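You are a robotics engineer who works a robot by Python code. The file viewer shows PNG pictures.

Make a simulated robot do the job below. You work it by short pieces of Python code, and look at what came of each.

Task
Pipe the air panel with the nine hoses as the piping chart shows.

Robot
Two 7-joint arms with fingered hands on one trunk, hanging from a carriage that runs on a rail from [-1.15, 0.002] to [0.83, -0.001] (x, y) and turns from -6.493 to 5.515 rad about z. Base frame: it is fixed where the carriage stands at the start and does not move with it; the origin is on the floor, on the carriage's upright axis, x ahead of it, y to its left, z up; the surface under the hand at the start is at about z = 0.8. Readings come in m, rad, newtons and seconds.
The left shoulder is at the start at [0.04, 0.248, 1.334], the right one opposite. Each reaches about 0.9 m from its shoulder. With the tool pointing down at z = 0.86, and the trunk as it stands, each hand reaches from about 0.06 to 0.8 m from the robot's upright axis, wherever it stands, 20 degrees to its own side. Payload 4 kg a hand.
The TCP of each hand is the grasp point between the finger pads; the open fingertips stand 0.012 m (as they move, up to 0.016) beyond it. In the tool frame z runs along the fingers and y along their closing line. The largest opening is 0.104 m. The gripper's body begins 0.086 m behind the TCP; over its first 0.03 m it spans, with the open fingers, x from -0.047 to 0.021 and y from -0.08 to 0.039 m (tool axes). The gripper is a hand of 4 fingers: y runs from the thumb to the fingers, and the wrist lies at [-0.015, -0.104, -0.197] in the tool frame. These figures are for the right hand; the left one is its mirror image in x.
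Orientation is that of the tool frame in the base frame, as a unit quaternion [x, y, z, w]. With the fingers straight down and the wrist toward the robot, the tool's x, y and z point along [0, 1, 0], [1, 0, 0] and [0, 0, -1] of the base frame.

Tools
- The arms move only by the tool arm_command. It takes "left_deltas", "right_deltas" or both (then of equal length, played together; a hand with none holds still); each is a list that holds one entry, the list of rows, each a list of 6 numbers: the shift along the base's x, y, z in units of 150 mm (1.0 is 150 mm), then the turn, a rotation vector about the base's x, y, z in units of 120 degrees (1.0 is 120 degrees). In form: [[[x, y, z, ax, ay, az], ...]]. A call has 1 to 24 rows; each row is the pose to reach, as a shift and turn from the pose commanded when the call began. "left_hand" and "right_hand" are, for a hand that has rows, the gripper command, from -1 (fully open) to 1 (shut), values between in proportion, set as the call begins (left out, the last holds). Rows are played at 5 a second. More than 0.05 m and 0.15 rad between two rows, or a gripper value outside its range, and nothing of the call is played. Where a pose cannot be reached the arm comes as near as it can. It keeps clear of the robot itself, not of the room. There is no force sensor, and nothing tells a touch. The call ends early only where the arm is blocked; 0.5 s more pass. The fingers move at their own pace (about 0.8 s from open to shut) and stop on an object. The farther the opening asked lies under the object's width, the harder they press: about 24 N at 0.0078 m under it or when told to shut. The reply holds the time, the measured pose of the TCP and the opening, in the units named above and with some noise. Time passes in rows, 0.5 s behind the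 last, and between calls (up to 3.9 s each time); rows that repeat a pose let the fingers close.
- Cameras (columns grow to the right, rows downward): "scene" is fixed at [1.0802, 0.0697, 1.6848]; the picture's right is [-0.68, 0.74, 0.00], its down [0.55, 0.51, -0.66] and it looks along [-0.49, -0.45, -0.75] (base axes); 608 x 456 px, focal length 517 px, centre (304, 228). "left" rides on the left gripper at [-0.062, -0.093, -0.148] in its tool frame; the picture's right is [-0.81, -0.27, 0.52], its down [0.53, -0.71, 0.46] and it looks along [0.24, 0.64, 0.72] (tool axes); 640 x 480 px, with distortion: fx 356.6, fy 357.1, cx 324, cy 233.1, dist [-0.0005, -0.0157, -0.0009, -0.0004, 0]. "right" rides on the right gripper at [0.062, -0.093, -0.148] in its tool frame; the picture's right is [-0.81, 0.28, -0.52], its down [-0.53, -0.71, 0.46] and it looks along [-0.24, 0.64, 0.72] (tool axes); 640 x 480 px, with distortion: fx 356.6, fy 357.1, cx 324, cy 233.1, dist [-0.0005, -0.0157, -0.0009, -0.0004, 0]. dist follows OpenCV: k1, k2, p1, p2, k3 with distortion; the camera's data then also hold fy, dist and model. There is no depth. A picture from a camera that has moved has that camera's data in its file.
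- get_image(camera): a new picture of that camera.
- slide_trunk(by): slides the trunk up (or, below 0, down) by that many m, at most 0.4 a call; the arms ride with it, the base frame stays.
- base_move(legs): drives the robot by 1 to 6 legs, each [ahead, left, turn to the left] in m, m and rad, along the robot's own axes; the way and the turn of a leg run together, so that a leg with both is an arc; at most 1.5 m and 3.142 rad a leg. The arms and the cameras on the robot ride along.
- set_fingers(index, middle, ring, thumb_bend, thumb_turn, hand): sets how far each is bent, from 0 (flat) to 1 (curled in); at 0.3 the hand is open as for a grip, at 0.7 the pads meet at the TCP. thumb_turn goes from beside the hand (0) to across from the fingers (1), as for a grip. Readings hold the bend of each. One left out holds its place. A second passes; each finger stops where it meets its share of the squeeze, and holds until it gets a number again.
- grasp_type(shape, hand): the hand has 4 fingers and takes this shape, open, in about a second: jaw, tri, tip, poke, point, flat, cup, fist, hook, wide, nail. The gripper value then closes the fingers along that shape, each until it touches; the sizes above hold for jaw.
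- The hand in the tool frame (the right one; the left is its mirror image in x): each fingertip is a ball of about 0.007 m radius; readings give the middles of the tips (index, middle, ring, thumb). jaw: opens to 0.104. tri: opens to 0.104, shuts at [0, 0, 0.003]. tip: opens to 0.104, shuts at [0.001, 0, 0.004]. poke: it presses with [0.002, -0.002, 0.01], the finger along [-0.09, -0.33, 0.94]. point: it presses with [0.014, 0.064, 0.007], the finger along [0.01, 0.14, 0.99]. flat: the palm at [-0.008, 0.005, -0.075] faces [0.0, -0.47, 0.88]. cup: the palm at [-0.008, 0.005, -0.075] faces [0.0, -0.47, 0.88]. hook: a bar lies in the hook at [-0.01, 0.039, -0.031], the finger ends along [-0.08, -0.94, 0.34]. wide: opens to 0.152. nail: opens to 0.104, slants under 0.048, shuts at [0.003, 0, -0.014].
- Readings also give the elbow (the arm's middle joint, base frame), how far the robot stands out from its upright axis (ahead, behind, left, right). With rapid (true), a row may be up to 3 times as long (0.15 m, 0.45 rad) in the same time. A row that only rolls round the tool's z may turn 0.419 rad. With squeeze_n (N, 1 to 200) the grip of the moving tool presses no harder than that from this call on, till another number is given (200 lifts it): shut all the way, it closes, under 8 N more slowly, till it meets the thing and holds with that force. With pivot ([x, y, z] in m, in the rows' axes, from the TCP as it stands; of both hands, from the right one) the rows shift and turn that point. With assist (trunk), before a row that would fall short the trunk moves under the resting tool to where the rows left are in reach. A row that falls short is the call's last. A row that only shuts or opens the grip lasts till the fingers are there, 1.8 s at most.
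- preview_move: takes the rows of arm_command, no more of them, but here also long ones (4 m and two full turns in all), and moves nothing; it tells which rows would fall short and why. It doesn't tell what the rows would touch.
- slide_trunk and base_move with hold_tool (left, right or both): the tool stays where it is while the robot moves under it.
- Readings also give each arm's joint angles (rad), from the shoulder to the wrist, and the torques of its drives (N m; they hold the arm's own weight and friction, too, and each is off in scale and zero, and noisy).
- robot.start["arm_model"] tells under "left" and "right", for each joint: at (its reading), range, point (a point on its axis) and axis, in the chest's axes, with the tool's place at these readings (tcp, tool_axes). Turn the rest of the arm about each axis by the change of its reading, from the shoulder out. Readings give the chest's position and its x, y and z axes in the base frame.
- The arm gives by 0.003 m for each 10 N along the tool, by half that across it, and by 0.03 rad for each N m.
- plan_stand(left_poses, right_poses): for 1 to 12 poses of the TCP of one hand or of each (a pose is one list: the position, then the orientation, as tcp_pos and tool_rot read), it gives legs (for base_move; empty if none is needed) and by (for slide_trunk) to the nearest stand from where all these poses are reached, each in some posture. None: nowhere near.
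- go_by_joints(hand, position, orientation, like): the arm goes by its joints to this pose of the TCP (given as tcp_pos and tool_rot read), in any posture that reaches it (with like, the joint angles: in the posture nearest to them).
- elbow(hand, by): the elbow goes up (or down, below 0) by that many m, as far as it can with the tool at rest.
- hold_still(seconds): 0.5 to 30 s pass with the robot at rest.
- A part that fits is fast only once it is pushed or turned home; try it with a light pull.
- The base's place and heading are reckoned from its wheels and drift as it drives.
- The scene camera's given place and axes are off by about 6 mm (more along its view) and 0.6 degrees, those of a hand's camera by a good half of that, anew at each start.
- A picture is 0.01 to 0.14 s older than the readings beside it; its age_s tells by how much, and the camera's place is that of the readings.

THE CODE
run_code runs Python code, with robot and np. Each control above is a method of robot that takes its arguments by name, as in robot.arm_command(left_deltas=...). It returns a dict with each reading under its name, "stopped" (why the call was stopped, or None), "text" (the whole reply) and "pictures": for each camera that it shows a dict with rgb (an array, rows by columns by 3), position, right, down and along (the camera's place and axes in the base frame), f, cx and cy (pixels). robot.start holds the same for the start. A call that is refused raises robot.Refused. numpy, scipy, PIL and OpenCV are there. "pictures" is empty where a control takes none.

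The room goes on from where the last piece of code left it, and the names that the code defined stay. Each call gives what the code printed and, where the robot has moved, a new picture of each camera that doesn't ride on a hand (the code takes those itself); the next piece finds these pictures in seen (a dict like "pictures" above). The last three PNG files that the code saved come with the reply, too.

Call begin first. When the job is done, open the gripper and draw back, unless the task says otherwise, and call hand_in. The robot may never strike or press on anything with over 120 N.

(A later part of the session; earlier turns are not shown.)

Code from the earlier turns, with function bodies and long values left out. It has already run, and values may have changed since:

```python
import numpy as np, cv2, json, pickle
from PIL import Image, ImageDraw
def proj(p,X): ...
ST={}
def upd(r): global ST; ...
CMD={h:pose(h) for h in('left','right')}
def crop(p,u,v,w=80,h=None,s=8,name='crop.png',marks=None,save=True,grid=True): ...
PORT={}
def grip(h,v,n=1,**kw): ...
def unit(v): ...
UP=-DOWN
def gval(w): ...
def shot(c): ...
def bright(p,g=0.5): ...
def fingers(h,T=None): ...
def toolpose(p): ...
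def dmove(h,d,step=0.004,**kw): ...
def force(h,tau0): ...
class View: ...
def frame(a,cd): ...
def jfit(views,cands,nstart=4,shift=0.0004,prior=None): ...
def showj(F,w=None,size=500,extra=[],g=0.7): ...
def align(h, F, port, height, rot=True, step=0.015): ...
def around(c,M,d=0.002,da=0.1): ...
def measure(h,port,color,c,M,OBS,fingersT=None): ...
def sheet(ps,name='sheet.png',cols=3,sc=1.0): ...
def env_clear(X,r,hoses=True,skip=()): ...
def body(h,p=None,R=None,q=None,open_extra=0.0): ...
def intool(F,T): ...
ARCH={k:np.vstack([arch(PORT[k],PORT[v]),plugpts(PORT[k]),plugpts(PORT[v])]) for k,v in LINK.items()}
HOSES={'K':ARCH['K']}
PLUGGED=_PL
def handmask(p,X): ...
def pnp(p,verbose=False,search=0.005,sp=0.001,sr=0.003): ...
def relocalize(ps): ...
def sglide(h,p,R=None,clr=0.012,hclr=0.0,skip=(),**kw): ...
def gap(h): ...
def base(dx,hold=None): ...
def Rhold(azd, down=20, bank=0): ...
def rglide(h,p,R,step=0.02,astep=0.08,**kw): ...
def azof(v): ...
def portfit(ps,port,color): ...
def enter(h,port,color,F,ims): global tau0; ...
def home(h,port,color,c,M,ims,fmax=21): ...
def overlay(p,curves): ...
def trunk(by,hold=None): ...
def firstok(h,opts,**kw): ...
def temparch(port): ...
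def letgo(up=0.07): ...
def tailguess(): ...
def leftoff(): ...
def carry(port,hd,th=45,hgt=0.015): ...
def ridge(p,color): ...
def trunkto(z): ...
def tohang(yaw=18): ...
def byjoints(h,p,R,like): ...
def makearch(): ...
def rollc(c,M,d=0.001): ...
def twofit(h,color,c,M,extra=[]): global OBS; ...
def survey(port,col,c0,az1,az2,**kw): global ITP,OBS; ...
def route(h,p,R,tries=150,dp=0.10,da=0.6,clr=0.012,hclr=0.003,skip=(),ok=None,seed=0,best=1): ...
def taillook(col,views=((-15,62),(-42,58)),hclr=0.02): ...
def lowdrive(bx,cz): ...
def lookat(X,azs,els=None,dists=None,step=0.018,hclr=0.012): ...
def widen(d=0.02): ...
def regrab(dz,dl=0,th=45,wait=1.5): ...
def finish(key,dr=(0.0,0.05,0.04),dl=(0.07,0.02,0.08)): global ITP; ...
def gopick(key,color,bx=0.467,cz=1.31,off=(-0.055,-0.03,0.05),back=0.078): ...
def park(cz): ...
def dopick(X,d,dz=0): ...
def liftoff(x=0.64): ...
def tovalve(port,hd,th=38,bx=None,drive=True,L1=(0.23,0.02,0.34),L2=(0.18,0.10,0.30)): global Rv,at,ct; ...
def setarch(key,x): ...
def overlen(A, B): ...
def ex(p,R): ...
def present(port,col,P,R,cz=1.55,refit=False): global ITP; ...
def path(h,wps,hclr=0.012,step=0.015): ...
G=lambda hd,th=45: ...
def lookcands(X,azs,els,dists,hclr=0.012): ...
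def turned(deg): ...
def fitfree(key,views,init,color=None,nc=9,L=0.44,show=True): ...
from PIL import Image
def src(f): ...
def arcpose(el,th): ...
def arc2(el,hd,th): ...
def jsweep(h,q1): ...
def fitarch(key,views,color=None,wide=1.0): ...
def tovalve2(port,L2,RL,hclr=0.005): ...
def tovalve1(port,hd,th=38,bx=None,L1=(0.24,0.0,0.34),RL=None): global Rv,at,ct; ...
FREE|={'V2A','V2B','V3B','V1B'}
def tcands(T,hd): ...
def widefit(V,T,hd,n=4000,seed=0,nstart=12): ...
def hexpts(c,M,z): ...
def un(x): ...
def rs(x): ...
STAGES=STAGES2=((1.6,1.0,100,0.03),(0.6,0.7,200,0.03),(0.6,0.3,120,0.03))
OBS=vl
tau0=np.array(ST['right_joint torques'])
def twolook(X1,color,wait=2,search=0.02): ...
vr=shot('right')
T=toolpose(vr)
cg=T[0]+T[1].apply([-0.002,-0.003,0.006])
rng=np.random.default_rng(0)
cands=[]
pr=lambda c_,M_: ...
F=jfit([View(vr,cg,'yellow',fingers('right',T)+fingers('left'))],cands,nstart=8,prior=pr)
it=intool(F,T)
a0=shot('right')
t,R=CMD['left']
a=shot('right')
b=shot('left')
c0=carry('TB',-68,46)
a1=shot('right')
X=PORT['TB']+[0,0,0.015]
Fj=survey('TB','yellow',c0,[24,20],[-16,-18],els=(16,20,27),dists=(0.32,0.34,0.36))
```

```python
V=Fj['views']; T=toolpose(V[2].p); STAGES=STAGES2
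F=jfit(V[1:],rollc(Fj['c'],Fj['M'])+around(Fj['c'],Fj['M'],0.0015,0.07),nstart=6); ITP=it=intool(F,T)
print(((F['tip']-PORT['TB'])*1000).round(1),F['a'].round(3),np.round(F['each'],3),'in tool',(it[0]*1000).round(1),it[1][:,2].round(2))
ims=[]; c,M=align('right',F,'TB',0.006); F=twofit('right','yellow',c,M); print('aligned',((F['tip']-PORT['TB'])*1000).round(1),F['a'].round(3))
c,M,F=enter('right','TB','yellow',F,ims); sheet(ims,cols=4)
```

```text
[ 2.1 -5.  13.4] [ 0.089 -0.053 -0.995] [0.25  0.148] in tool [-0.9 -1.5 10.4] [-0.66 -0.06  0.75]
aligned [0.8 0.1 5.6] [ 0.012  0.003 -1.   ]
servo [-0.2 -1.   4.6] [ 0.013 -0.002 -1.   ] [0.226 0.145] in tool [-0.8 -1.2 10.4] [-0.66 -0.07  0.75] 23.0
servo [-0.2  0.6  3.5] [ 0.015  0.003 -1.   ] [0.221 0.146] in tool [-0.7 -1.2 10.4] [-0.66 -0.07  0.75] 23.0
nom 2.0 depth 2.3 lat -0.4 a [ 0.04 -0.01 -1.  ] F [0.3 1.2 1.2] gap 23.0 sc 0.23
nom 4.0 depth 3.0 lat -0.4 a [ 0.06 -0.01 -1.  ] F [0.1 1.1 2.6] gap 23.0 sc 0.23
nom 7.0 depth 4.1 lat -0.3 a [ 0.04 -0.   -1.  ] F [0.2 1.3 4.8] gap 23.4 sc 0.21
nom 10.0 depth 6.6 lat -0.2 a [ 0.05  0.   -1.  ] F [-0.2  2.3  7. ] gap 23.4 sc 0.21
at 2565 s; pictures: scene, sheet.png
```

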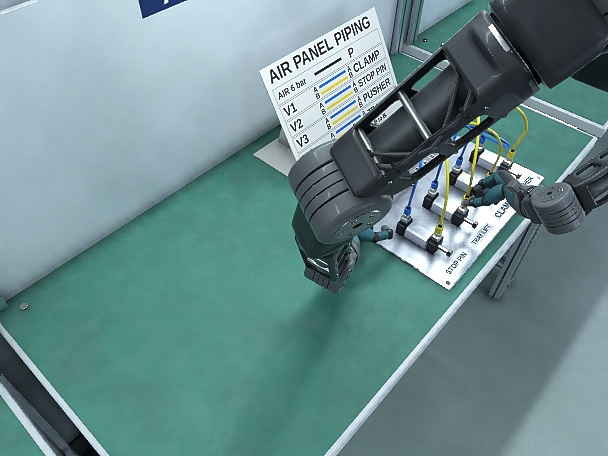

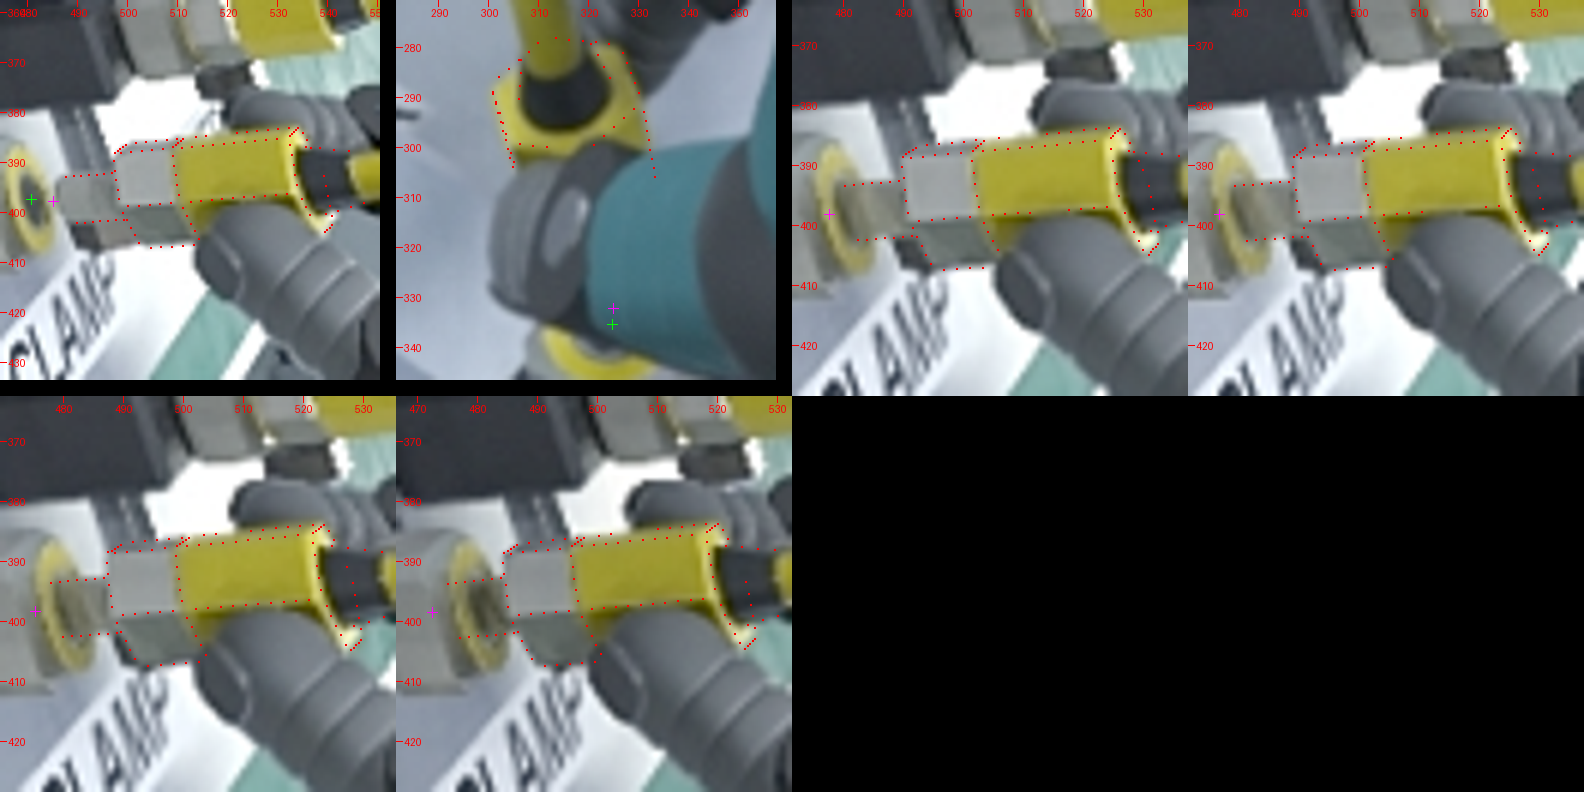

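```python
dmove('right',[0,0,-0.002]); F=measure('right','TB','yellow',c,M,OBS); c,M=F['c'],F['M']; print(round(F['depth']*1000,1),force('right',tau0).round(1))
for k in range(4):
    Fo=force('right',tau0)
    if Fo[2]<3.5: break
    dmove('right',[0,0,min(0.003,Fo[2]*0.0003)])
grip('right',gval(0.028),n=4,squeeze_n=10); ITP=None
for k in range(2):
    F=twofit('right','yellow',c,M); c,M=F['c'],F['M']; it=intool(F,F['T']); print(((F['tip']-PORT['TB'])*1000).round(1),F['a'].round(3),round(azof(F['cd'])%60),'in tool',(it[0]*1000).round(1),it[1][:,2].round(2),F['each'])
    d=F['T'][1].apply(it[0]-np.array([-0.0030,0,0.0068]))
    assert np.linalg.norm(d)<0.009
    if np.linalg.norm(d)>0.0012: dmove('right',d*(1 if k==0 else 0.8))
tau0=np.array(ST['right_joint torques'])
grip('right',1.0,n=4,squeeze_n=10); F=twofit('right','yellow',c,M); it=intool(F,F['T']); print('closed',gap('right'),((F['tip']-PORT['TB'])*1000).round(1),F['a'].round(3),'in tool',(it[0]*1000).round(1),force('right',tau0).round(1))
ims=showj(F,w=66,size=400)
c,M,ok=home('right','TB','yellow',F['c'],F['M'],ims); sheet(ims,cols=4)
```

```text
7.0 [-0.6  0.8  7.9]
[ 0.7  0.  -7.9] [ 0.042  0.017 -0.999] 54 in tool [-0.7 -1.2 10.5] [-0.65 -0.11  0.75] [np.float64(0.218), np.float64(0.182)]
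[ 0.  -0.  -6.8] [ 0.018  0.016 -1.   ] 53 in tool [-1.8 -0.7  6.4] [-0.66 -0.08  0.75] [np.float64(0.235), np.float64(0.165)]
closed 23.4 [ 0.7 -0.  -6.8] [ 0.05   0.016 -0.999] in tool [-2.8  1.   6.5] [ 0.7  1.  -0. ]
home depth 6.8 a [ 0.06  0.01 -1.  ] F [-0.1  0.   6.1] gap 22.5 sc 0.20
home depth 8.3 a [ 0.11  0.03 -0.99] F [-1.1  0.7 10.6] gap 23.6 sc 0.20
home depth 8.6 a [ 0.07  0.04 -1.  ] F [-1.2  0.8 14.1] gap 23.6 sc 0.20
home depth 11.7 a [-0.04  0.03 -1.  ] F [-0.9  1.5 12.5] gap 22.4 sc 0.19
pull [ 1.6 -0.8 -7.2] depth 12.6
holds True
at 2577 s; pictures: scene, sheet.png
```

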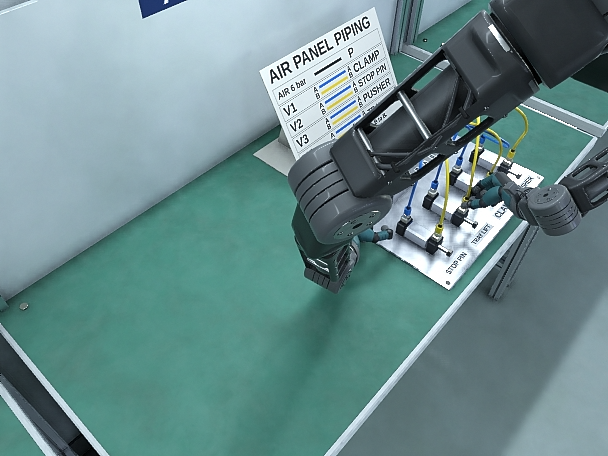

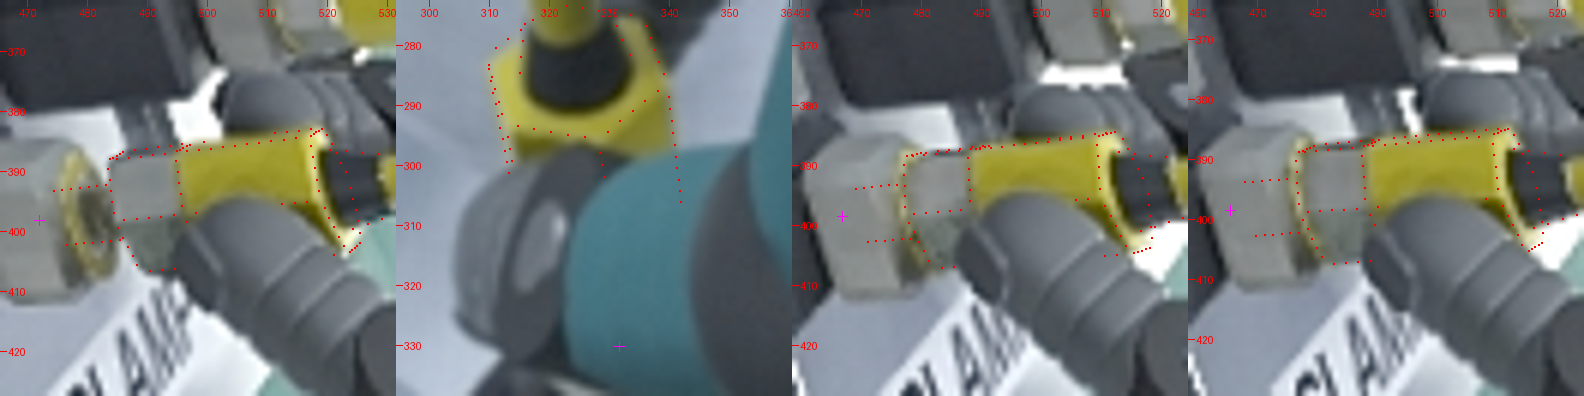

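```python
grip('right',gval(0.026),n=3,squeeze_n=10); ITP=None; l1=pnp(shot('left'))
t,R=CMD['right']; path('right',[(t+[-0.009,0.023,0.01],R),(t+[-0.02,0.06,0.04],R)],hclr=0.004,step=0.012); v1=pnp(shot('right')); l1=pnp(shot('left'))
path('right',[(t+[-0.03,0.10,0.09],R)],hclr=0.01,step=0.02); grip('right',gval(0.032)); v2=pnp(shot('right'))
t,R=CMD['left']; rglide('left',t+[0.07,0.03,0.10],R,hclr=0.015,dp=0.03,da=0.2); l2=pnp(shot('left'))
H=ARCH['V4B']; init=[H[0],[0.062,-0.362,0.96],[0.09,-0.32,1.02],[0.14,-0.265,1.045],[0.2,-0.22,1.02],[0.235,-0.20,0.96],H[48]]
vs=[v1,v2,l1,l2]; fitfree('V4B',vs,init,L=0.44); FREE.add('V4B'); print(HOSES['V4B'][:49:6].round(3))
for k in ('V3B',): fitfree(k,vs,HOSES[k][:49:6],L=0.44); print(HOSES[k][:49:8].round(3).tolist())
sheet([overlay(x,[HOSES[k][:49:2] for k in ('V4B','V3B','V3A')]) for x in vs],cols=2); print(len(PLUGGED),sorted(PLUGGED))
```

```text
path (array([-0.61,  0.36, -1.04,  1.68,  1.77,  1.43, -0.18]), array([0.027, 0.06 , 0.19 , 0.543]))
path (array([-0.71,  0.46, -1.1 ,  1.84,  1.72,  1.52, -0.2 ]), array([0.105, 0.086, 0.248, 0.441]))
route left 0 [0.048 0.055 0.272 0.624] [ 0.64  1.04 -1.88  1.56  0.4   0.63  1.9 ]
V4B 315
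[[ 0.057 -0.376  0.888]
 [ 0.067 -0.363  0.946]
 [ 0.084 -0.342  0.996]
 [ 0.112 -0.308  1.028]
 [ 0.146 -0.266  1.041]
 [ 0.186 -0.228  1.039]
 [ 0.216 -0.21   0.998]
 [ 0.23  -0.205  0.945]
 [ 0.239 -0.199  0.89 ]]
V3B 307
[[0.122, -0.375, 0.888], [0.129, -0.376, 0.951], [0.131, -0.331, 1.013], [0.103, -0.264, 1.037], [0.06, -0.212, 1.016], [0.026, -0.189, 0.959], [0.019, -0.201, 0.89]]
18 ['CA', 'CB', 'PA', 'PB', 'PP', 'RG', 'SA', 'SB', 'TA', 'TB', 'V1A', 'V1B', 'V2A', 'V2B', 'V3A', 'V3B', 'V4A', 'V4B']
at 2586 s; pictures: scene, sheet.png
```

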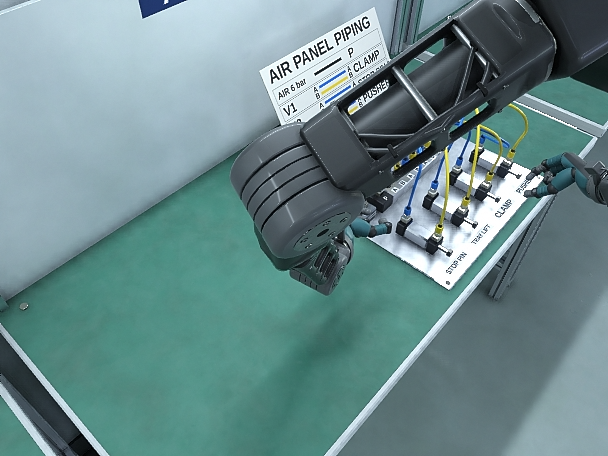

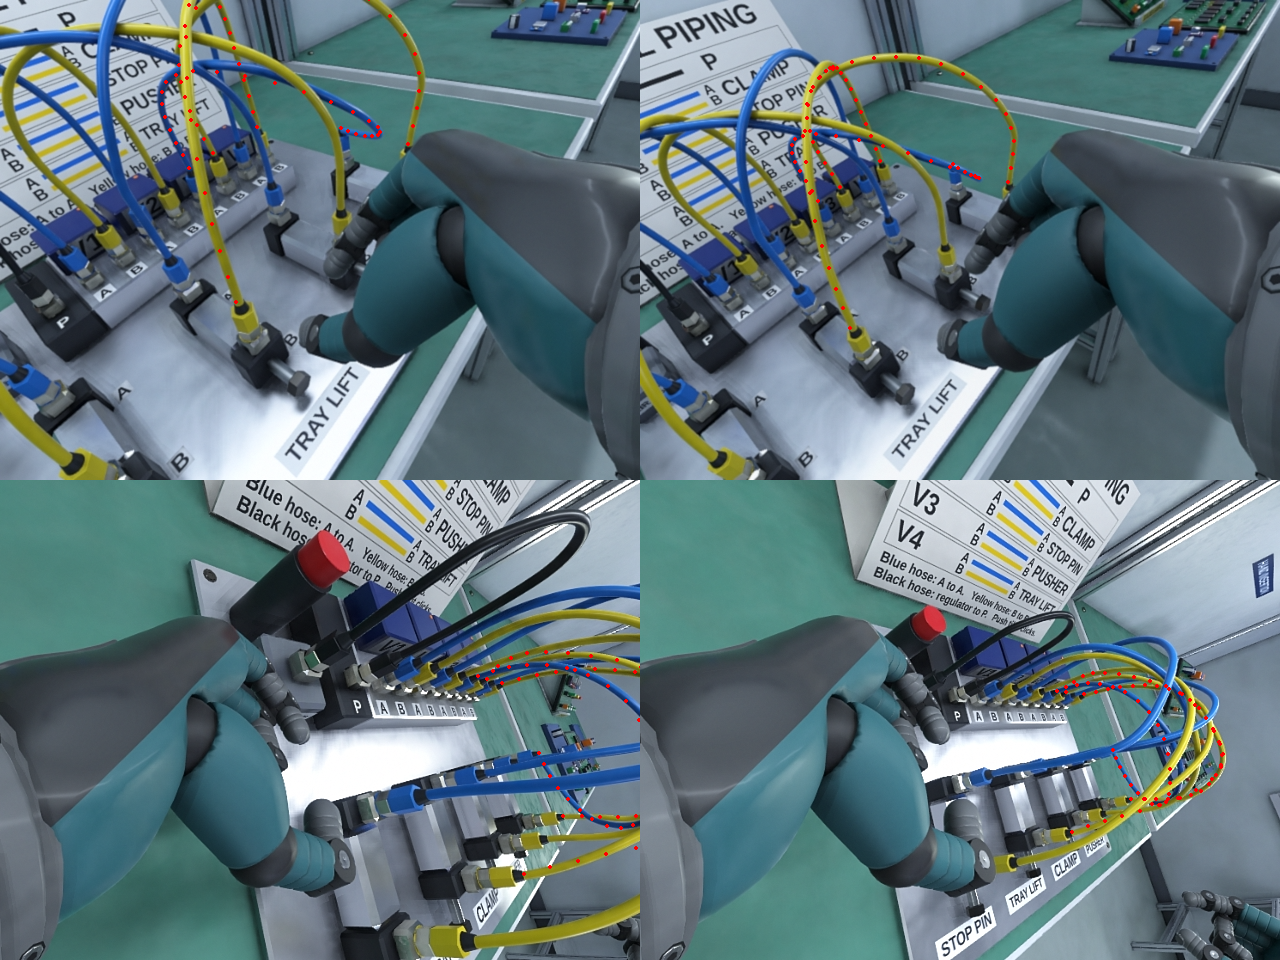

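```python
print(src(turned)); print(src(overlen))
VIEWS=[l1,v1,v2]
YMIN=-1
VIEWS.append(lookat(np.array([0.33,-0.33,0.87]),[10,0,20],els=(18,24),dists=(0.24,0.28),hclr=0.025))
t,R=CMD['right']; rglide('right',[0.10,-0.10,1.0],G(-50,55),hclr=0.02,dp=0.04); VIEWS.append(pnp(shot('right')))
YMIN=-0.17
VIEWS.append(lookat(np.array([0.28,-0.30,0.87]),[70,60,80],els=(18,24),dists=(0.32,0.36),hclr=0.025))
sheet(VIEWS[3:],cols=3)
```

```text
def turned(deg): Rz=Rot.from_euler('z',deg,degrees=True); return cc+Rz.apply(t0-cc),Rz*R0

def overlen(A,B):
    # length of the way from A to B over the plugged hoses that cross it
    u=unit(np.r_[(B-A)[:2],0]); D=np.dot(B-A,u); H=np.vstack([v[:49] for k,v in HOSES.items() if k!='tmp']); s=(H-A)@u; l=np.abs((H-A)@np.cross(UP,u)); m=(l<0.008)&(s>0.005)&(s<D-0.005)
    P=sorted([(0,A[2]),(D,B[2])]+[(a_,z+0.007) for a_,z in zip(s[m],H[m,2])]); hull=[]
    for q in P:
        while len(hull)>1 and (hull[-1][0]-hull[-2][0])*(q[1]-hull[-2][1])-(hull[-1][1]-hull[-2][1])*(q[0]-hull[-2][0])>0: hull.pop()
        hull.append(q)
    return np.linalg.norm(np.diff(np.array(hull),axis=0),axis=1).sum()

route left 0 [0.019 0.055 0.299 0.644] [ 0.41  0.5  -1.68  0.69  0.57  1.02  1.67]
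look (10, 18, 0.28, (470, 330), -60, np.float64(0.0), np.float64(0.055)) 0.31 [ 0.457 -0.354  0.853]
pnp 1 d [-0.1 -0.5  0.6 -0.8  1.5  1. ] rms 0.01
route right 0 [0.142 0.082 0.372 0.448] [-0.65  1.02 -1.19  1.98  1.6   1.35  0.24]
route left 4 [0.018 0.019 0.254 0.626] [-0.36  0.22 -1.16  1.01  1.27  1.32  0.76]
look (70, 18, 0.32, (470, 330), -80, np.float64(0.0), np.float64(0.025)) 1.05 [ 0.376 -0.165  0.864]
at 2598 s; pictures: scene, sheet.png
```

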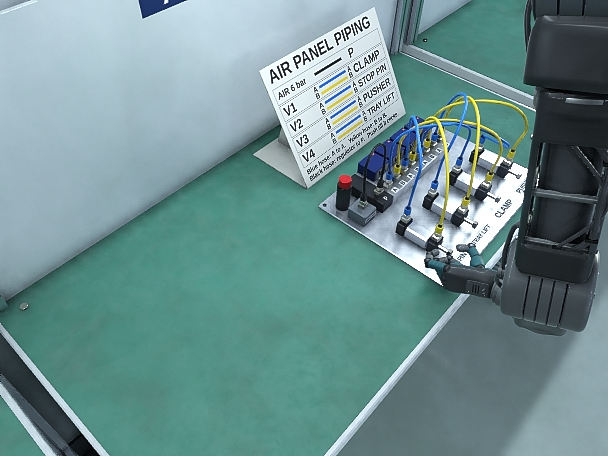

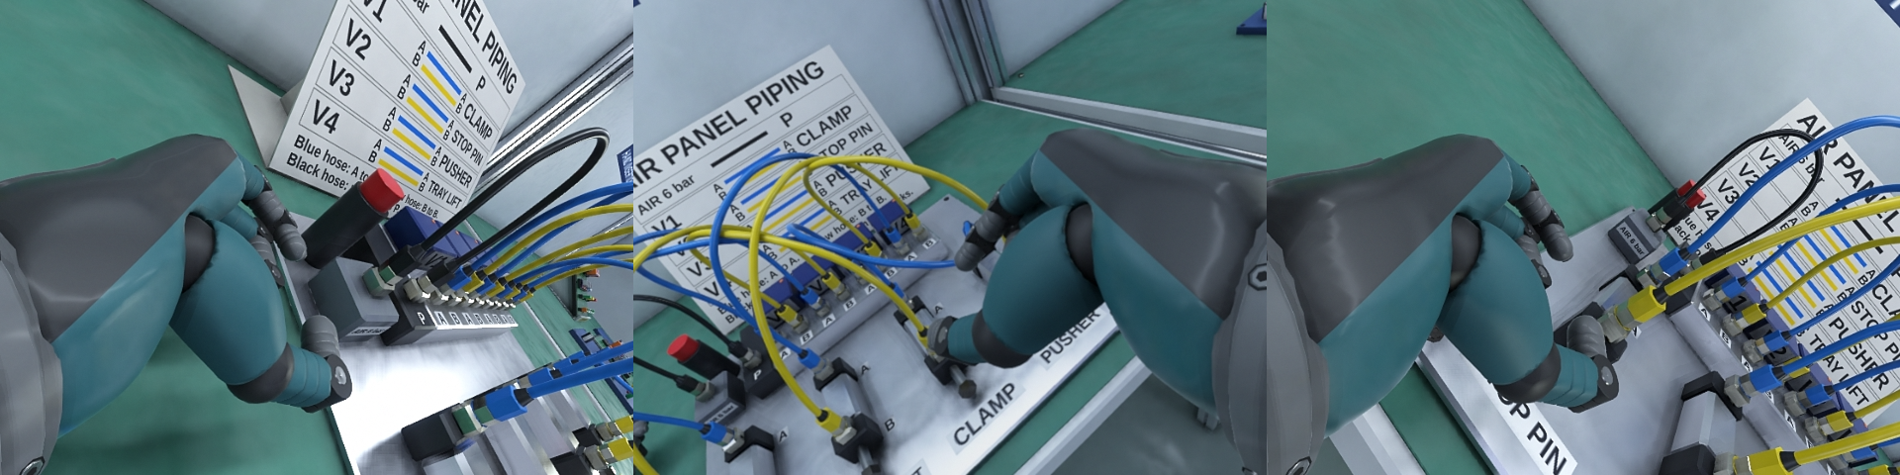

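```python
from scipy.optimize import minimize
from scipy.spatial import cKDTree
from scipy.interpolate import CubicSpline
def resamp(H,n):
    d=np.r_[0,np.cumsum(np.linalg.norm(np.diff(H,axis=0),axis=1))]; return CubicSpline(d/d[-1],H)(np.linspace(0,1,n))
N=22; LL=0.435; l=LL/N; A_=HOSES['V3A'][0].copy(); B_=HOSES['V3A'][48].copy()
OBST=np.vstack([resamp(HOSES[k][:49],220) for k in ('V1A','V1B','V2B','V3B','V4A','V4B')]); TREE=cKDTree(OBST)
SUB=np.linspace(0,1,5)[:-1]
def energy(x,w,kp,obst,handle):
    X=np.vstack([A_,x.reshape(-1,3)*1e-3,B_]); D=np.diff(X,axis=0); Ln=np.linalg.norm(D,axis=1); T=D/Ln[:,None]; G_=np.zeros_like(X); EI=1.2e-3
    E=0.5*3000*np.sum((Ln-l)**2); gD=3000*(Ln-l)[:,None]*T
    gT=np.zeros_like(T); dT=T[1:]-T[:-1]; E+=EI/l*0.5*np.sum(dT**2); gT[1:]+=EI/l*dT; gT[:-1]-=EI/l*dT
    e=T[0]-UP; E+=EI/l*0.5*1.5*e@e; gT[0]+=EI/l*1.5*e
    e=T[-1]+UP; E+=kp*0.5*e@e; gT[-1]+=kp*e
    gD+=(gT-T*np.sum(gT*T,1)[:,None])/Ln[:,None]; G_[1:]+=gD; G_[:-1]-=gD
    E+=w*l*X[:,2].sum(); G_[:,2]+=w*l
    if obst:
        for s in SUB:
            Q=X[:-1]+s*D; d,i=TREE.query(Q); pen=np.maximum(0.0075-d,0); E+=0.5*300*np.sum(pen**2); g=-300*pen[:,None]*(Q-OBST[i])/d[:,None]; G_[:-1]+=(1-s)*g; G_[1:]+=s*g
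    if handle is not None:
        j,P=handle; e=X[j]-P; E+=0.5*30*e@e; G_[j]+=30*e
    return E*1e4,G_[1:-1].ravel()*10
def relax(X,w=0.25,kp=0.0,obst=True,handle=None,rounds=60):
    x=X[1:-1].ravel()*1e3
    for k in range(rounds):
        r=minimize(energy,x,args=(w,kp,obst,handle),jac=True,method='L-BFGS-B',bounds=np.c_[x-2.5,x+2.5],options=dict(maxiter=150)); d=np.abs(r.x-x).max(); x=r.x
        if d<0.05: break
    return np.vstack([A_,x.reshape(-1,3)*1e-3,B_])
def bend(X): return round(np.degrees(np.arccos(unit(X[-2]-X[-1])[2])))
X0_=resamp(HOSES['V3A'][:49],N+1)
BACK=resamp(np.array([[0.155,-0.374,0.888],[0.149,-0.385,0.922],[0.134,-0.404,0.946],[0.111,-0.425,0.961],[0.08,-0.444,0.963],[0.047,-0.454,0.955],[0.017,-0.453,0.939],[-0.008,-0.437,0.918],[-0.023,-0.407,0.897],[-0.025,-0.371,0.881],[-0.015,-0.337,0.876],[0.002,-0.307,0.88],[0.021,-0.281,0.89]]),N+1)
for w in (0.25,0.4,0.55,0.7):
    Xb=relax(BACK,w,obst=False); Xf=relax(X0_,w); print(w,'back',bend(Xb),round(np.linalg.norm(Xb-BACK,axis=1).mean()*1000,1),'front',bend(Xf),round(np.linalg.norm(Xf-X0_,axis=1).mean()*1000,1),bend(X0_))
```

```text
0.25 back 29 81.7 front 45 30.8 84
0.4 back 90 14.5 front 67 13.3 84
0.55 back 116 19.6 front 76 7.7 84
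0.7 back 131 38.4 front 85 6.1 84
at 2598 s; pictures: none, as the robot has not moved
```

```python
import time; t0_=time.time(); W_=0.47; Xs=relax(X0_,W_); j=17; print(Xs[j].round(3))
def pull(X,pts,j=17,step=0.012):
    P0=X[j].copy()
    for P in pts:
        P=np.array(P); n=max(1,int(np.linalg.norm(P-P0)/step))
        for k in range(1,n+1): X=relax(X,W_,handle=(j,P0+(P-P0)*k/n),rounds=8)
        P0=P
    return X
Xup=pull(Xs,[(0.06,-0.235,0.965),(0.03,-0.27,0.985)]); print('up',bend(Xup),Xup[::3].round(3).tolist())
RES={}
for nm,pts in dict(up=[],back=[(0.02,-0.32,0.975)],back2=[(0.02,-0.32,0.975),(0.0,-0.35,0.95)],left=[(-0.02,-0.28,0.975)],leftback=[(-0.02,-0.30,0.97),(-0.03,-0.33,0.95)],backright=[(0.04,-0.33,0.97)]).items():
    X=pull(Xup,pts); Xr=relax(X,W_,rounds=150); RES[nm]=Xr; print(nm,'held',bend(X),'released',bend(Xr),Xr[[5,8,11,14,17,20]].round(3).tolist(),round(time.time()-t0_))
```

```text
[ 0.07  -0.208  0.931]
up 9 [[0.154, -0.374, 0.888], [0.166, -0.365, 0.945], [0.176, -0.334, 0.994], [0.159, -0.289, 1.027], [0.112, -0.257, 1.033], [0.057, -0.255, 1.013], [0.023, -0.269, 0.967], [0.018, -0.278, 0.91]]
up held 9 released 70 [[0.168, -0.34, 0.977], [0.171, -0.289, 1.006], [0.153, -0.234, 1.003], [0.116, -0.202, 0.972], [0.073, -0.211, 0.933], [0.039, -0.249, 0.904]] 6
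back held 37 released 70 [[0.168, -0.34, 0.977], [0.171, -0.289, 1.006], [0.153, -0.234, 1.003], [0.115, -0.202, 0.972], [0.073, -0.211, 0.933], [0.039, -0.249, 0.904]] 13
back2 held 65 released 70 [[0.168, -0.34, 0.977], [0.171, -0.289, 1.006], [0.153, -0.234, 1.003], [0.116, -0.202, 0.972], [0.073, -0.211, 0.933], [0.039, -0.249, 0.904]] 23
left held 40 released 70 [[0.168, -0.34, 0.977], [0.171, -0.289, 1.006], [0.153, -0.234, 1.003], [0.115, -0.202, 0.972], [0.073, -0.211, 0.933], [0.039, -0.249, 0.904]] 29
leftback held 66 released 70 [[0.168, -0.34, 0.977], [0.171, -0.289, 1.006], [0.153, -0.234, 1.003], [0.115, -0.202, 0.972], [0.073, -0.211, 0.933], [0.039, -0.249, 0.904]] 38
backright held 40 released 70 [[0.168, -0.34, 0.977], [0.171, -0.289, 1.006], [0.153, -0.234, 1.003], [0.116, -0.202, 0.972], [0.073, -0.211, 0.933], [0.039, -0.249, 0.904]] 46
at 2598 s; pictures: none, as the robot has not moved
```

```python
for nm,jj,pts in [('a',15,[(0.03,-0.30,1.005),(0.0,-0.34,0.99)]),('b',15,[(0.03,-0.30,1.005),(0.0,-0.34,0.99),(-0.03,-0.38,0.95)]),('c',15,[(0.03,-0.30,1.005),(0.0,-0.34,0.99),(-0.01,-0.40,0.94),(0.0,-0.42,0.91)]),('d',15,[(0.0,-0.28,1.0),(-0.05,-0.29,0.98),(-0.08,-0.31,0.95)]),('e',15,[(0.04,-0.24,1.0),(0.0,-0.22,0.99),(-0.03,-0.20,0.97)])]:
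    X=pull(Xup,pts,j=jj); Xr=relax(X,W_,rounds=150); RES[nm]=Xr; print(nm,'held',bend(X),'released',bend(Xr),Xr[[5,8,11,14,17,20]].round(3).tolist())
```

```text
a held 62 released 70 [[0.168, -0.34, 0.977], [0.171, -0.289, 1.006], [0.153, -0.234, 1.003], [0.115, -0.202, 0.972], [0.073, -0.211, 0.933], [0.039, -0.249, 0.904]]
b held 89 released 70 [[0.168, -0.34, 0.977], [0.171, -0.289, 1.006], [0.153, -0.234, 1.003], [0.115, -0.202, 0.972], [0.073, -0.211, 0.933], [0.039, -0.249, 0.904]]
c held 103 released 76 [[0.113, -0.347, 0.97], [0.065, -0.335, 1.001], [0.007, -0.337, 1.014], [-0.045, -0.335, 0.99], [-0.055, -0.316, 0.937], [-0.016, -0.294, 0.901]]
d held 90 released 70 [[0.168, -0.34, 0.977], [0.171, -0.289, 1.006], [0.153, -0.234, 1.003], [0.116, -0.202, 0.972], [0.073, -0.211, 0.933], [0.039, -0.249, 0.904]]
e held 80 released 70 [[0.168, -0.34, 0.977], [0.171, -0.289, 1.006], [0.153, -0.234, 1.003], [0.116, -0.202, 0.972], [0.073, -0.211, 0.933], [0.039, -0.249, 0.904]]
at 2598 s; pictures: none, as the robot has not moved
```

```python
YMIN=-0.15
rglide('right',[0.0,-0.11,0.97],G(-25,60),hclr=0.02,dp=0.04); VIEWS.append(pnp(shot('right')))
rglide('right',[-0.06,-0.22,0.96],G(10,60),hclr=0.02,dp=0.04); VIEWS.append(pnp(shot('right')))
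for X,azs in ((np.array([0.27,-0.35,0.87]),[88,92,84]),(np.array([0.16,-0.35,0.87]),[82,86,78]),(np.array([0.10,-0.33,0.87]),[96,100,92])):
    try: VIEWS.append(lookat(X,azs,els=(18,24),dists=(0.36,0.39),hclr=0.025))
    except RuntimeError as e: print(e)
sheet(VIEWS[6:],cols=3)
```

```text
route right 0 [0.124 0.06  0.29  0.512] [-0.48  1.27 -1.25  1.69  1.21  1.15  0.77]
route right 0 [0.107 0.044 0.37  0.7  ] [-0.04  1.29 -1.21  1.33  0.3   1.    1.54]
route left 0 [0.03  0.028 0.372 0.355] [-0.41 -0.05 -1.16  0.81  1.35  1.63  0.62]
look (88, 18, 0.39, (470, 330), -80, np.float64(0.0), np.float64(0.048)) 0.94 [ 0.328 -0.128  0.892]
pnp 1 d [-0.2  0.  -0.1  0.3  0.3 -0.4] rms 0.0
route left 0 [0.068 0.059 0.304 0.226] [-0.41 -0.18 -1.18  0.83  1.4   1.66  0.46]
look (82, 24, 0.39, (500, 400), -80, np.float64(0.0), np.float64(0.059)) 0.93 [ 0.265 -0.136  0.922]
pnp 3 d [-0.2 -1.   0.3 -1.2 -0.   0.6] rms 0.05
no view
at 2608 s; pictures: scene, sheet.png
```

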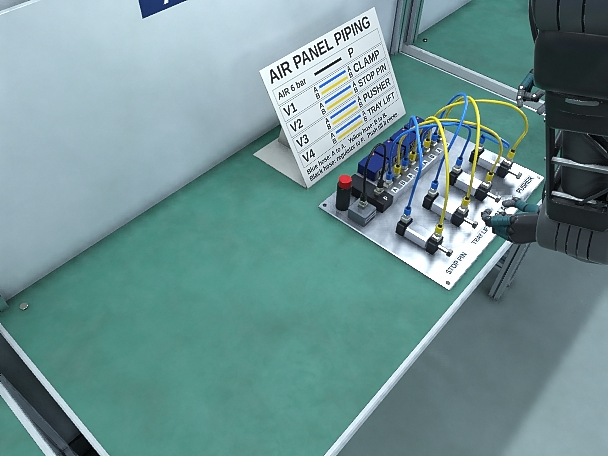

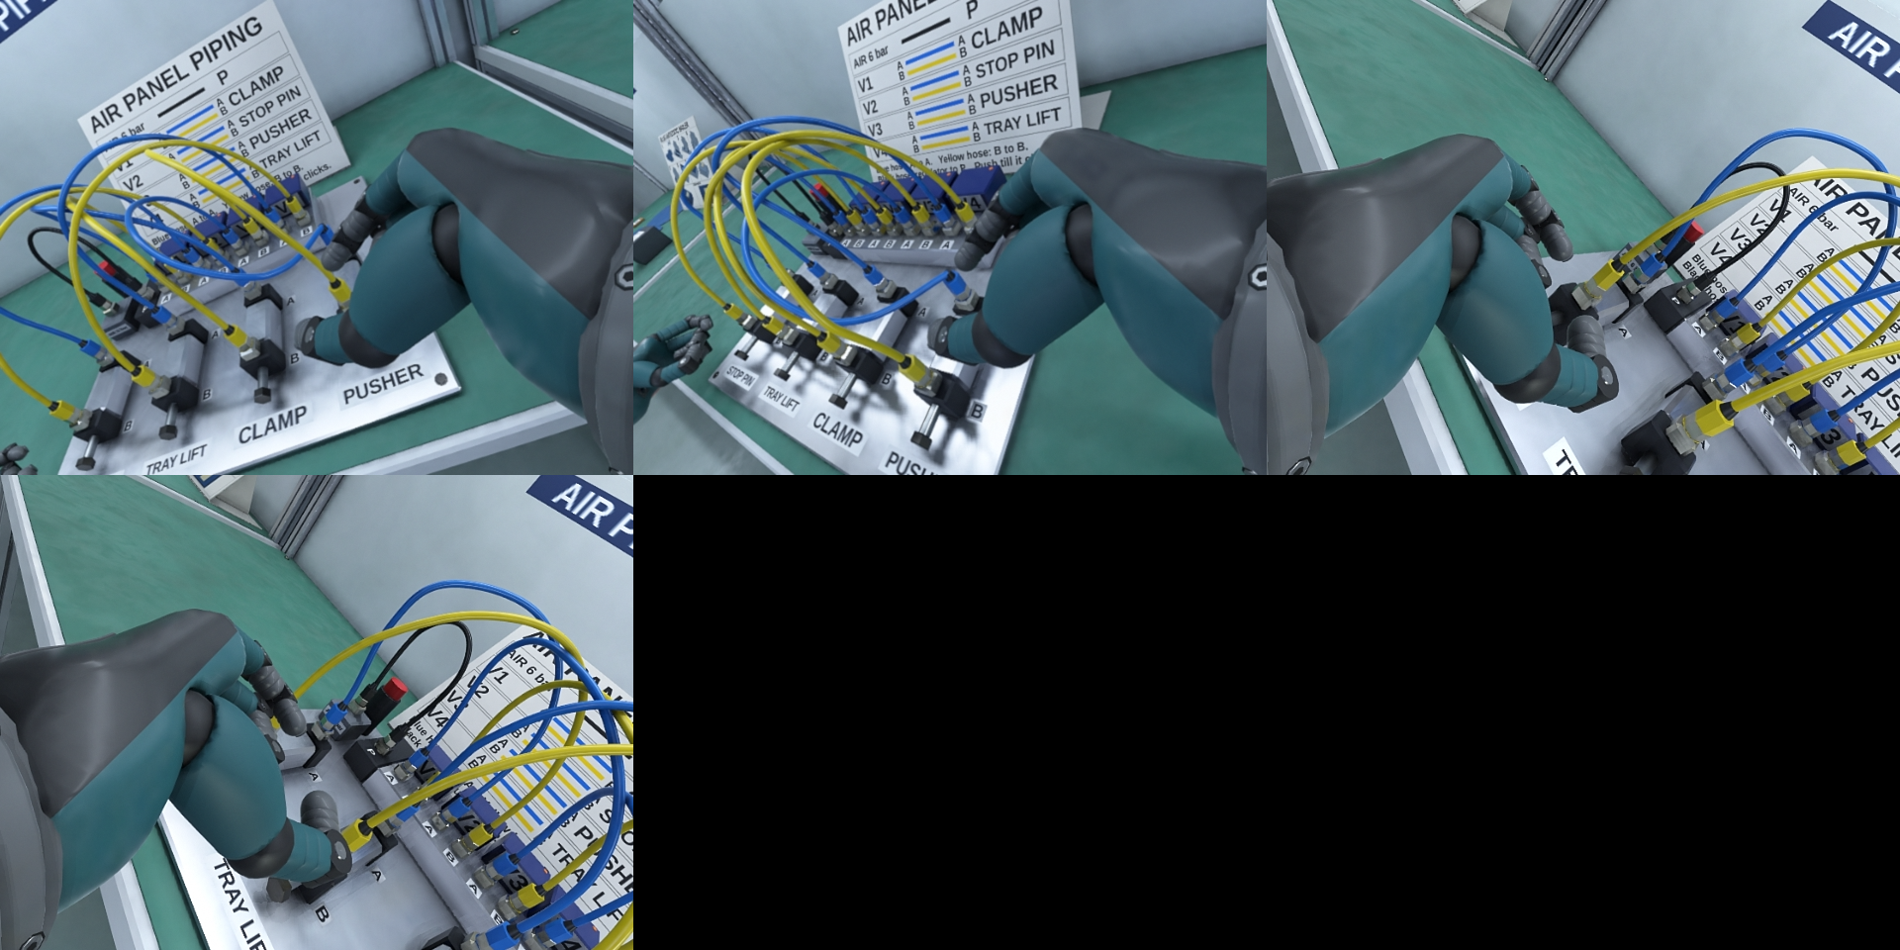

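```python
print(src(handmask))
def occ(p,port):
    o=np.array(p['position']); P=PORT[port]; worst=9
    H=np.vstack([v for v in HOSES.values()]); H=H[np.linalg.norm((H-P)[:,:2],axis=1)>0.018]
    for Y in (P+[0,0,0.002],P+[0,0,0.012],P+[0,0,0.024]):
        d=unit(Y-o); L=np.linalg.norm(Y-o); t=np.clip((H-o)@d,0.02,L-0.015); dist=(np.linalg.norm(H-o-np.outer(t,d),axis=1)-0.004)*L/t; worst=min(worst,dist.min())
    return worst
def inhand(p,u,v):
    if p['cam']=='right': u=640-u
    return cv2.pointPolygonTest(np.array([(0,170),(210,120),(300,190),(335,275),(365,330),(355,395),(260,425),(170,360),(40,480),(0,480)],np.float32),(float(u),float(v)),False)>=0
COL=lambda k:'black' if k in('RG','PP') else 'blue' if k.endswith('A') else 'yellow'
order=['RG','PP','V1A','V1B','V2A','V2B','V3A','V3B','V4A','V4B','SA','SB','TA','TB','CA','CB','PA','PB']; STAGES=STAGES2; tiles=[]; DEP={}
for k in order:
    P=PORT[k]; sc=[]
    for i,p in enumerate(VIEWS):
        o=np.array(p['position']); X=P+[0,0,0.008]
        if np.dot(X-o,p['along'])<0.05: continue
        u,v=proj(p,X)
        if not(18<u<622 and 18<v<462) or inhand(p,u,v): continue
        L=np.linalg.norm(X-o); el=np.arcsin((o-X)[2]/L); oc=occ(p,k); sc.append((np.cos(el)**2/L*np.clip(oc/0.008,0.15,1),i))
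    sc.sort(reverse=True); ps=[VIEWS[i] for _,i in sc[:2]]
    ds=[round(float(portfit([p],k,COL(k))['depth']*1000),1) for p in ps]; DEP[k]=ds; print(k,[i for _,i in sc[:2]],ds)
    p=ps[0]; X=P+[0,0,0.008]; uc=proj(p,X); up=proj(p,X+[0,0,0.01])-uc; s=np.linalg.norm(up)/0.01; ang=np.degrees(np.arctan2(up[0],-up[1]))
    Mx=cv2.getRotationMatrix2D((float(uc[0]),float(uc[1])),ang,300/(0.065*p['f']/np.linalg.norm(X-p['position']))); Mx[:,2]+=np.array([150,170])-uc
    im=Image.fromarray(cv2.warpAffine(bright(p,0.7)['rgb'] if isinstance(bright(p,0.7),dict) else np.array(bright(p,0.7)),Mx,(300,320),flags=cv2.INTER_CUBIC)); ImageDraw.Draw(im).text((5,5),f'{k} {ds}',fill=(255,0,0)); tiles.append(im)
S_=Image.new('RGB',(1800,960))
for i,im in enumerate(tiles): S_.paste(im,(300*(i%6),320*(i//6)))
S_.save('/tmp/all.png')
```

```text
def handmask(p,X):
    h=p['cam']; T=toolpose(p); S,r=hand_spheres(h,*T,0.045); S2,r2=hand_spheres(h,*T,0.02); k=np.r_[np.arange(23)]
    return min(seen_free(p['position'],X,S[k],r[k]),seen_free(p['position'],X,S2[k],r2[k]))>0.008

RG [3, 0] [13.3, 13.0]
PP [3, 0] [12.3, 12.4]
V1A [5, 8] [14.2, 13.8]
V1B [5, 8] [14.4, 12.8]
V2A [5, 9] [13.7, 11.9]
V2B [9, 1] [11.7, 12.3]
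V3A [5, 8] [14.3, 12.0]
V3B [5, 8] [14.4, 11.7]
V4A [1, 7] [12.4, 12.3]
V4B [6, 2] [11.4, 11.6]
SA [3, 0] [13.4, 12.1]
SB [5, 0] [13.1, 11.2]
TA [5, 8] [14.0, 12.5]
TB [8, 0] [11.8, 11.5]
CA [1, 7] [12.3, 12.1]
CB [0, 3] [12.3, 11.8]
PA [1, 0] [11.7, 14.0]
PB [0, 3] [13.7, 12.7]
at 2608 s; pictures: all.png
```

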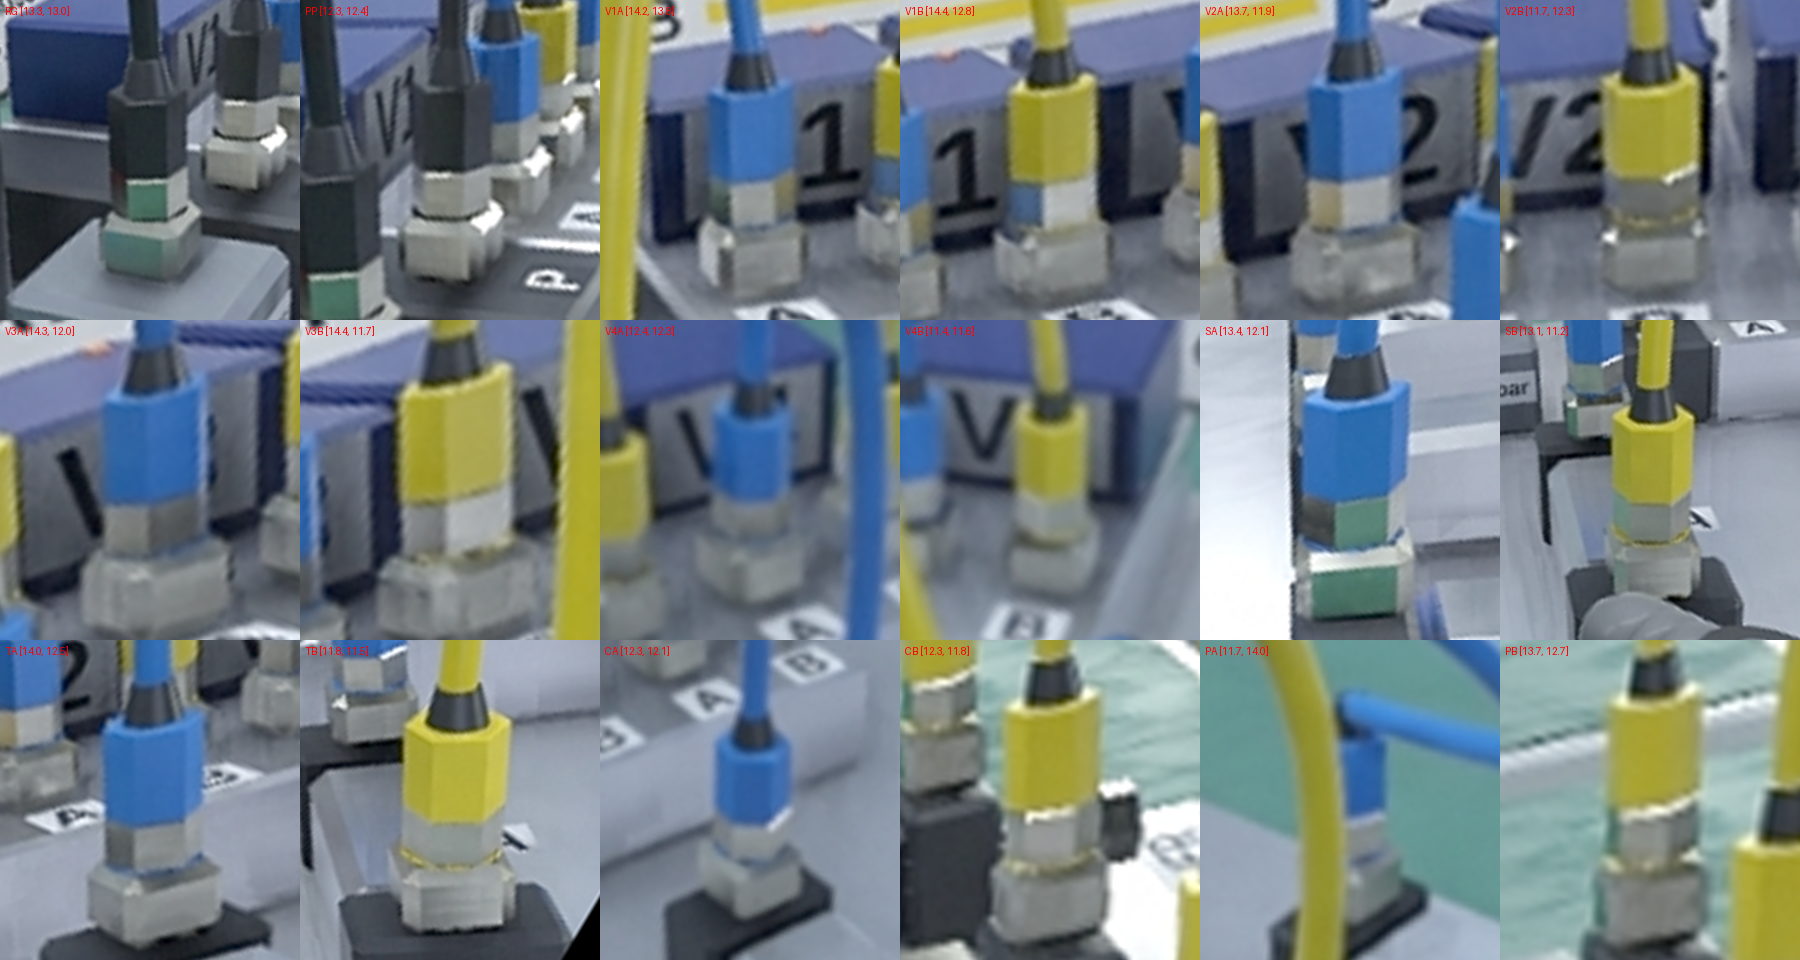

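```python
t,R=CMD['left']; rglide('left',[0.33,-0.09,1.0],R,hclr=0.03,dp=0.03,da=0.2)
firstok('left',[([0.55,-0.14,1.10],Rhold(195,20)),([0.52,-0.12,1.06],Rhold(190,15)),([0.50,-0.10,1.05],R)],hclr=0.04,tries=80)
firstok('right',[([-0.16,-0.24,1.08],G(15,55)),([-0.15,-0.22,1.04],G(10,60))],hclr=0.04,tries=80)
a=shot('left'); b=shot('right')
for h in ('left','right'): grip(h,-1.0,n=5)
upd(robot.hold_still(seconds=5))
for h in ('left','right'): d,dh=env_clear(*body(h)); print(h,CMD[h][0],ST[h+'_opening'],d.min().round(3),dh.min().round(3))
sheet([shot('left'),shot('right'),crop(shot('scene'),435,175,260,260,3,save=False)],cols=3)
```

```text
route left 0 [0.109 0.076 0.328 0.199] [-0.52  0.18 -1.34  1.4   1.43  1.78  0.25]
route left 0 [0.109 0.109 0.377 0.348] [-0.32  1.51 -1.4   2.14  1.14  1.09  0.69]
route right 0 [0.154 0.106 0.377 0.87 ] [-0.03  1.63 -1.14  1.44  0.24  1.14  1.66]
left [ 0.55 -0.14  1.1 ] 0.0949 0.108 0.229
right [-0.16 -0.24  1.08] 0.104 0.262 0.21
at 2630 s; pictures: scene, sheet.png
```

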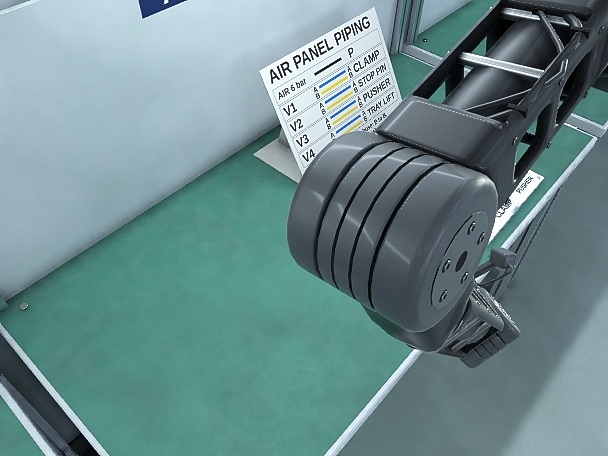

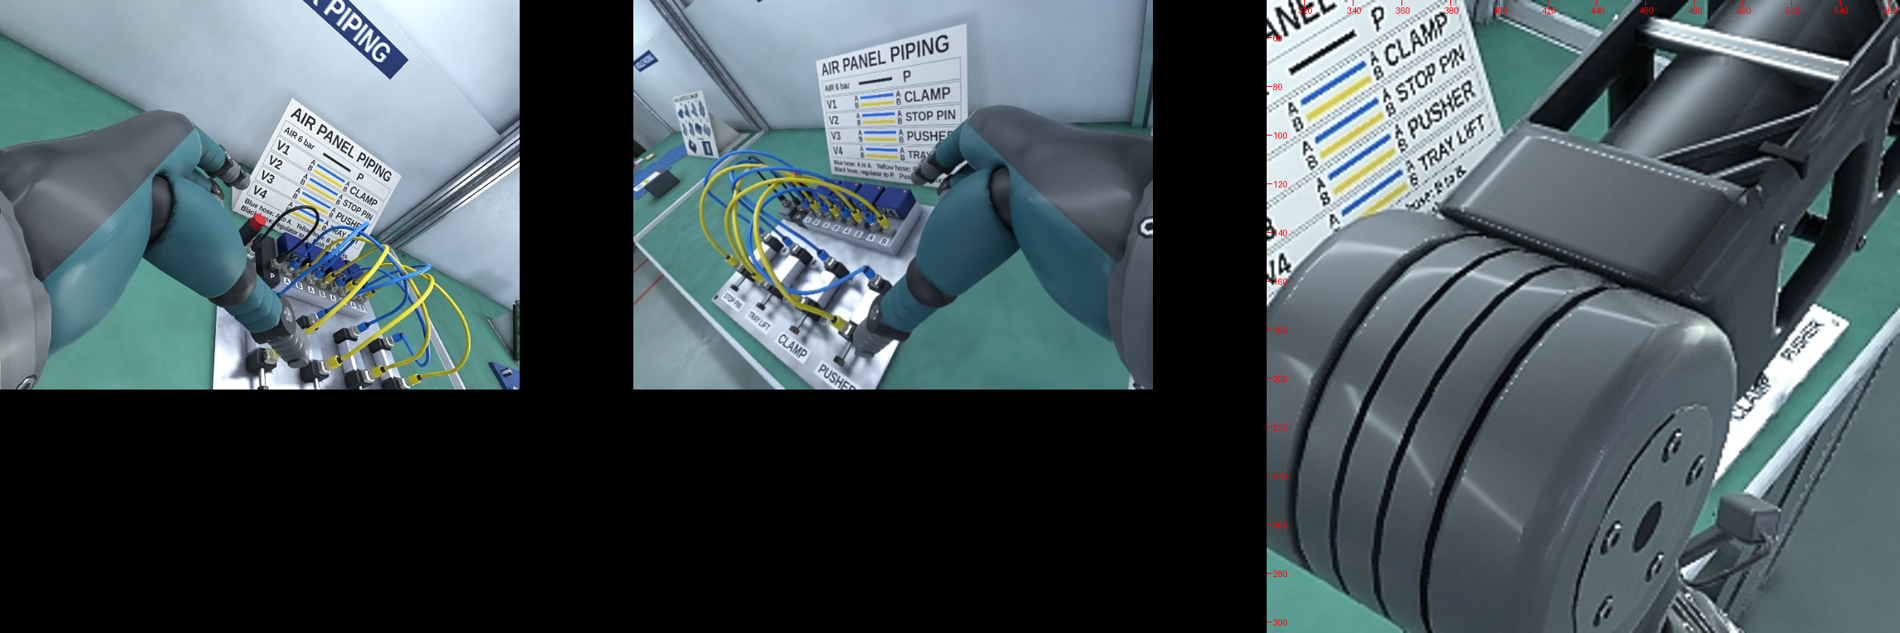

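Request:
hand_in()

```text
Handed in.
```

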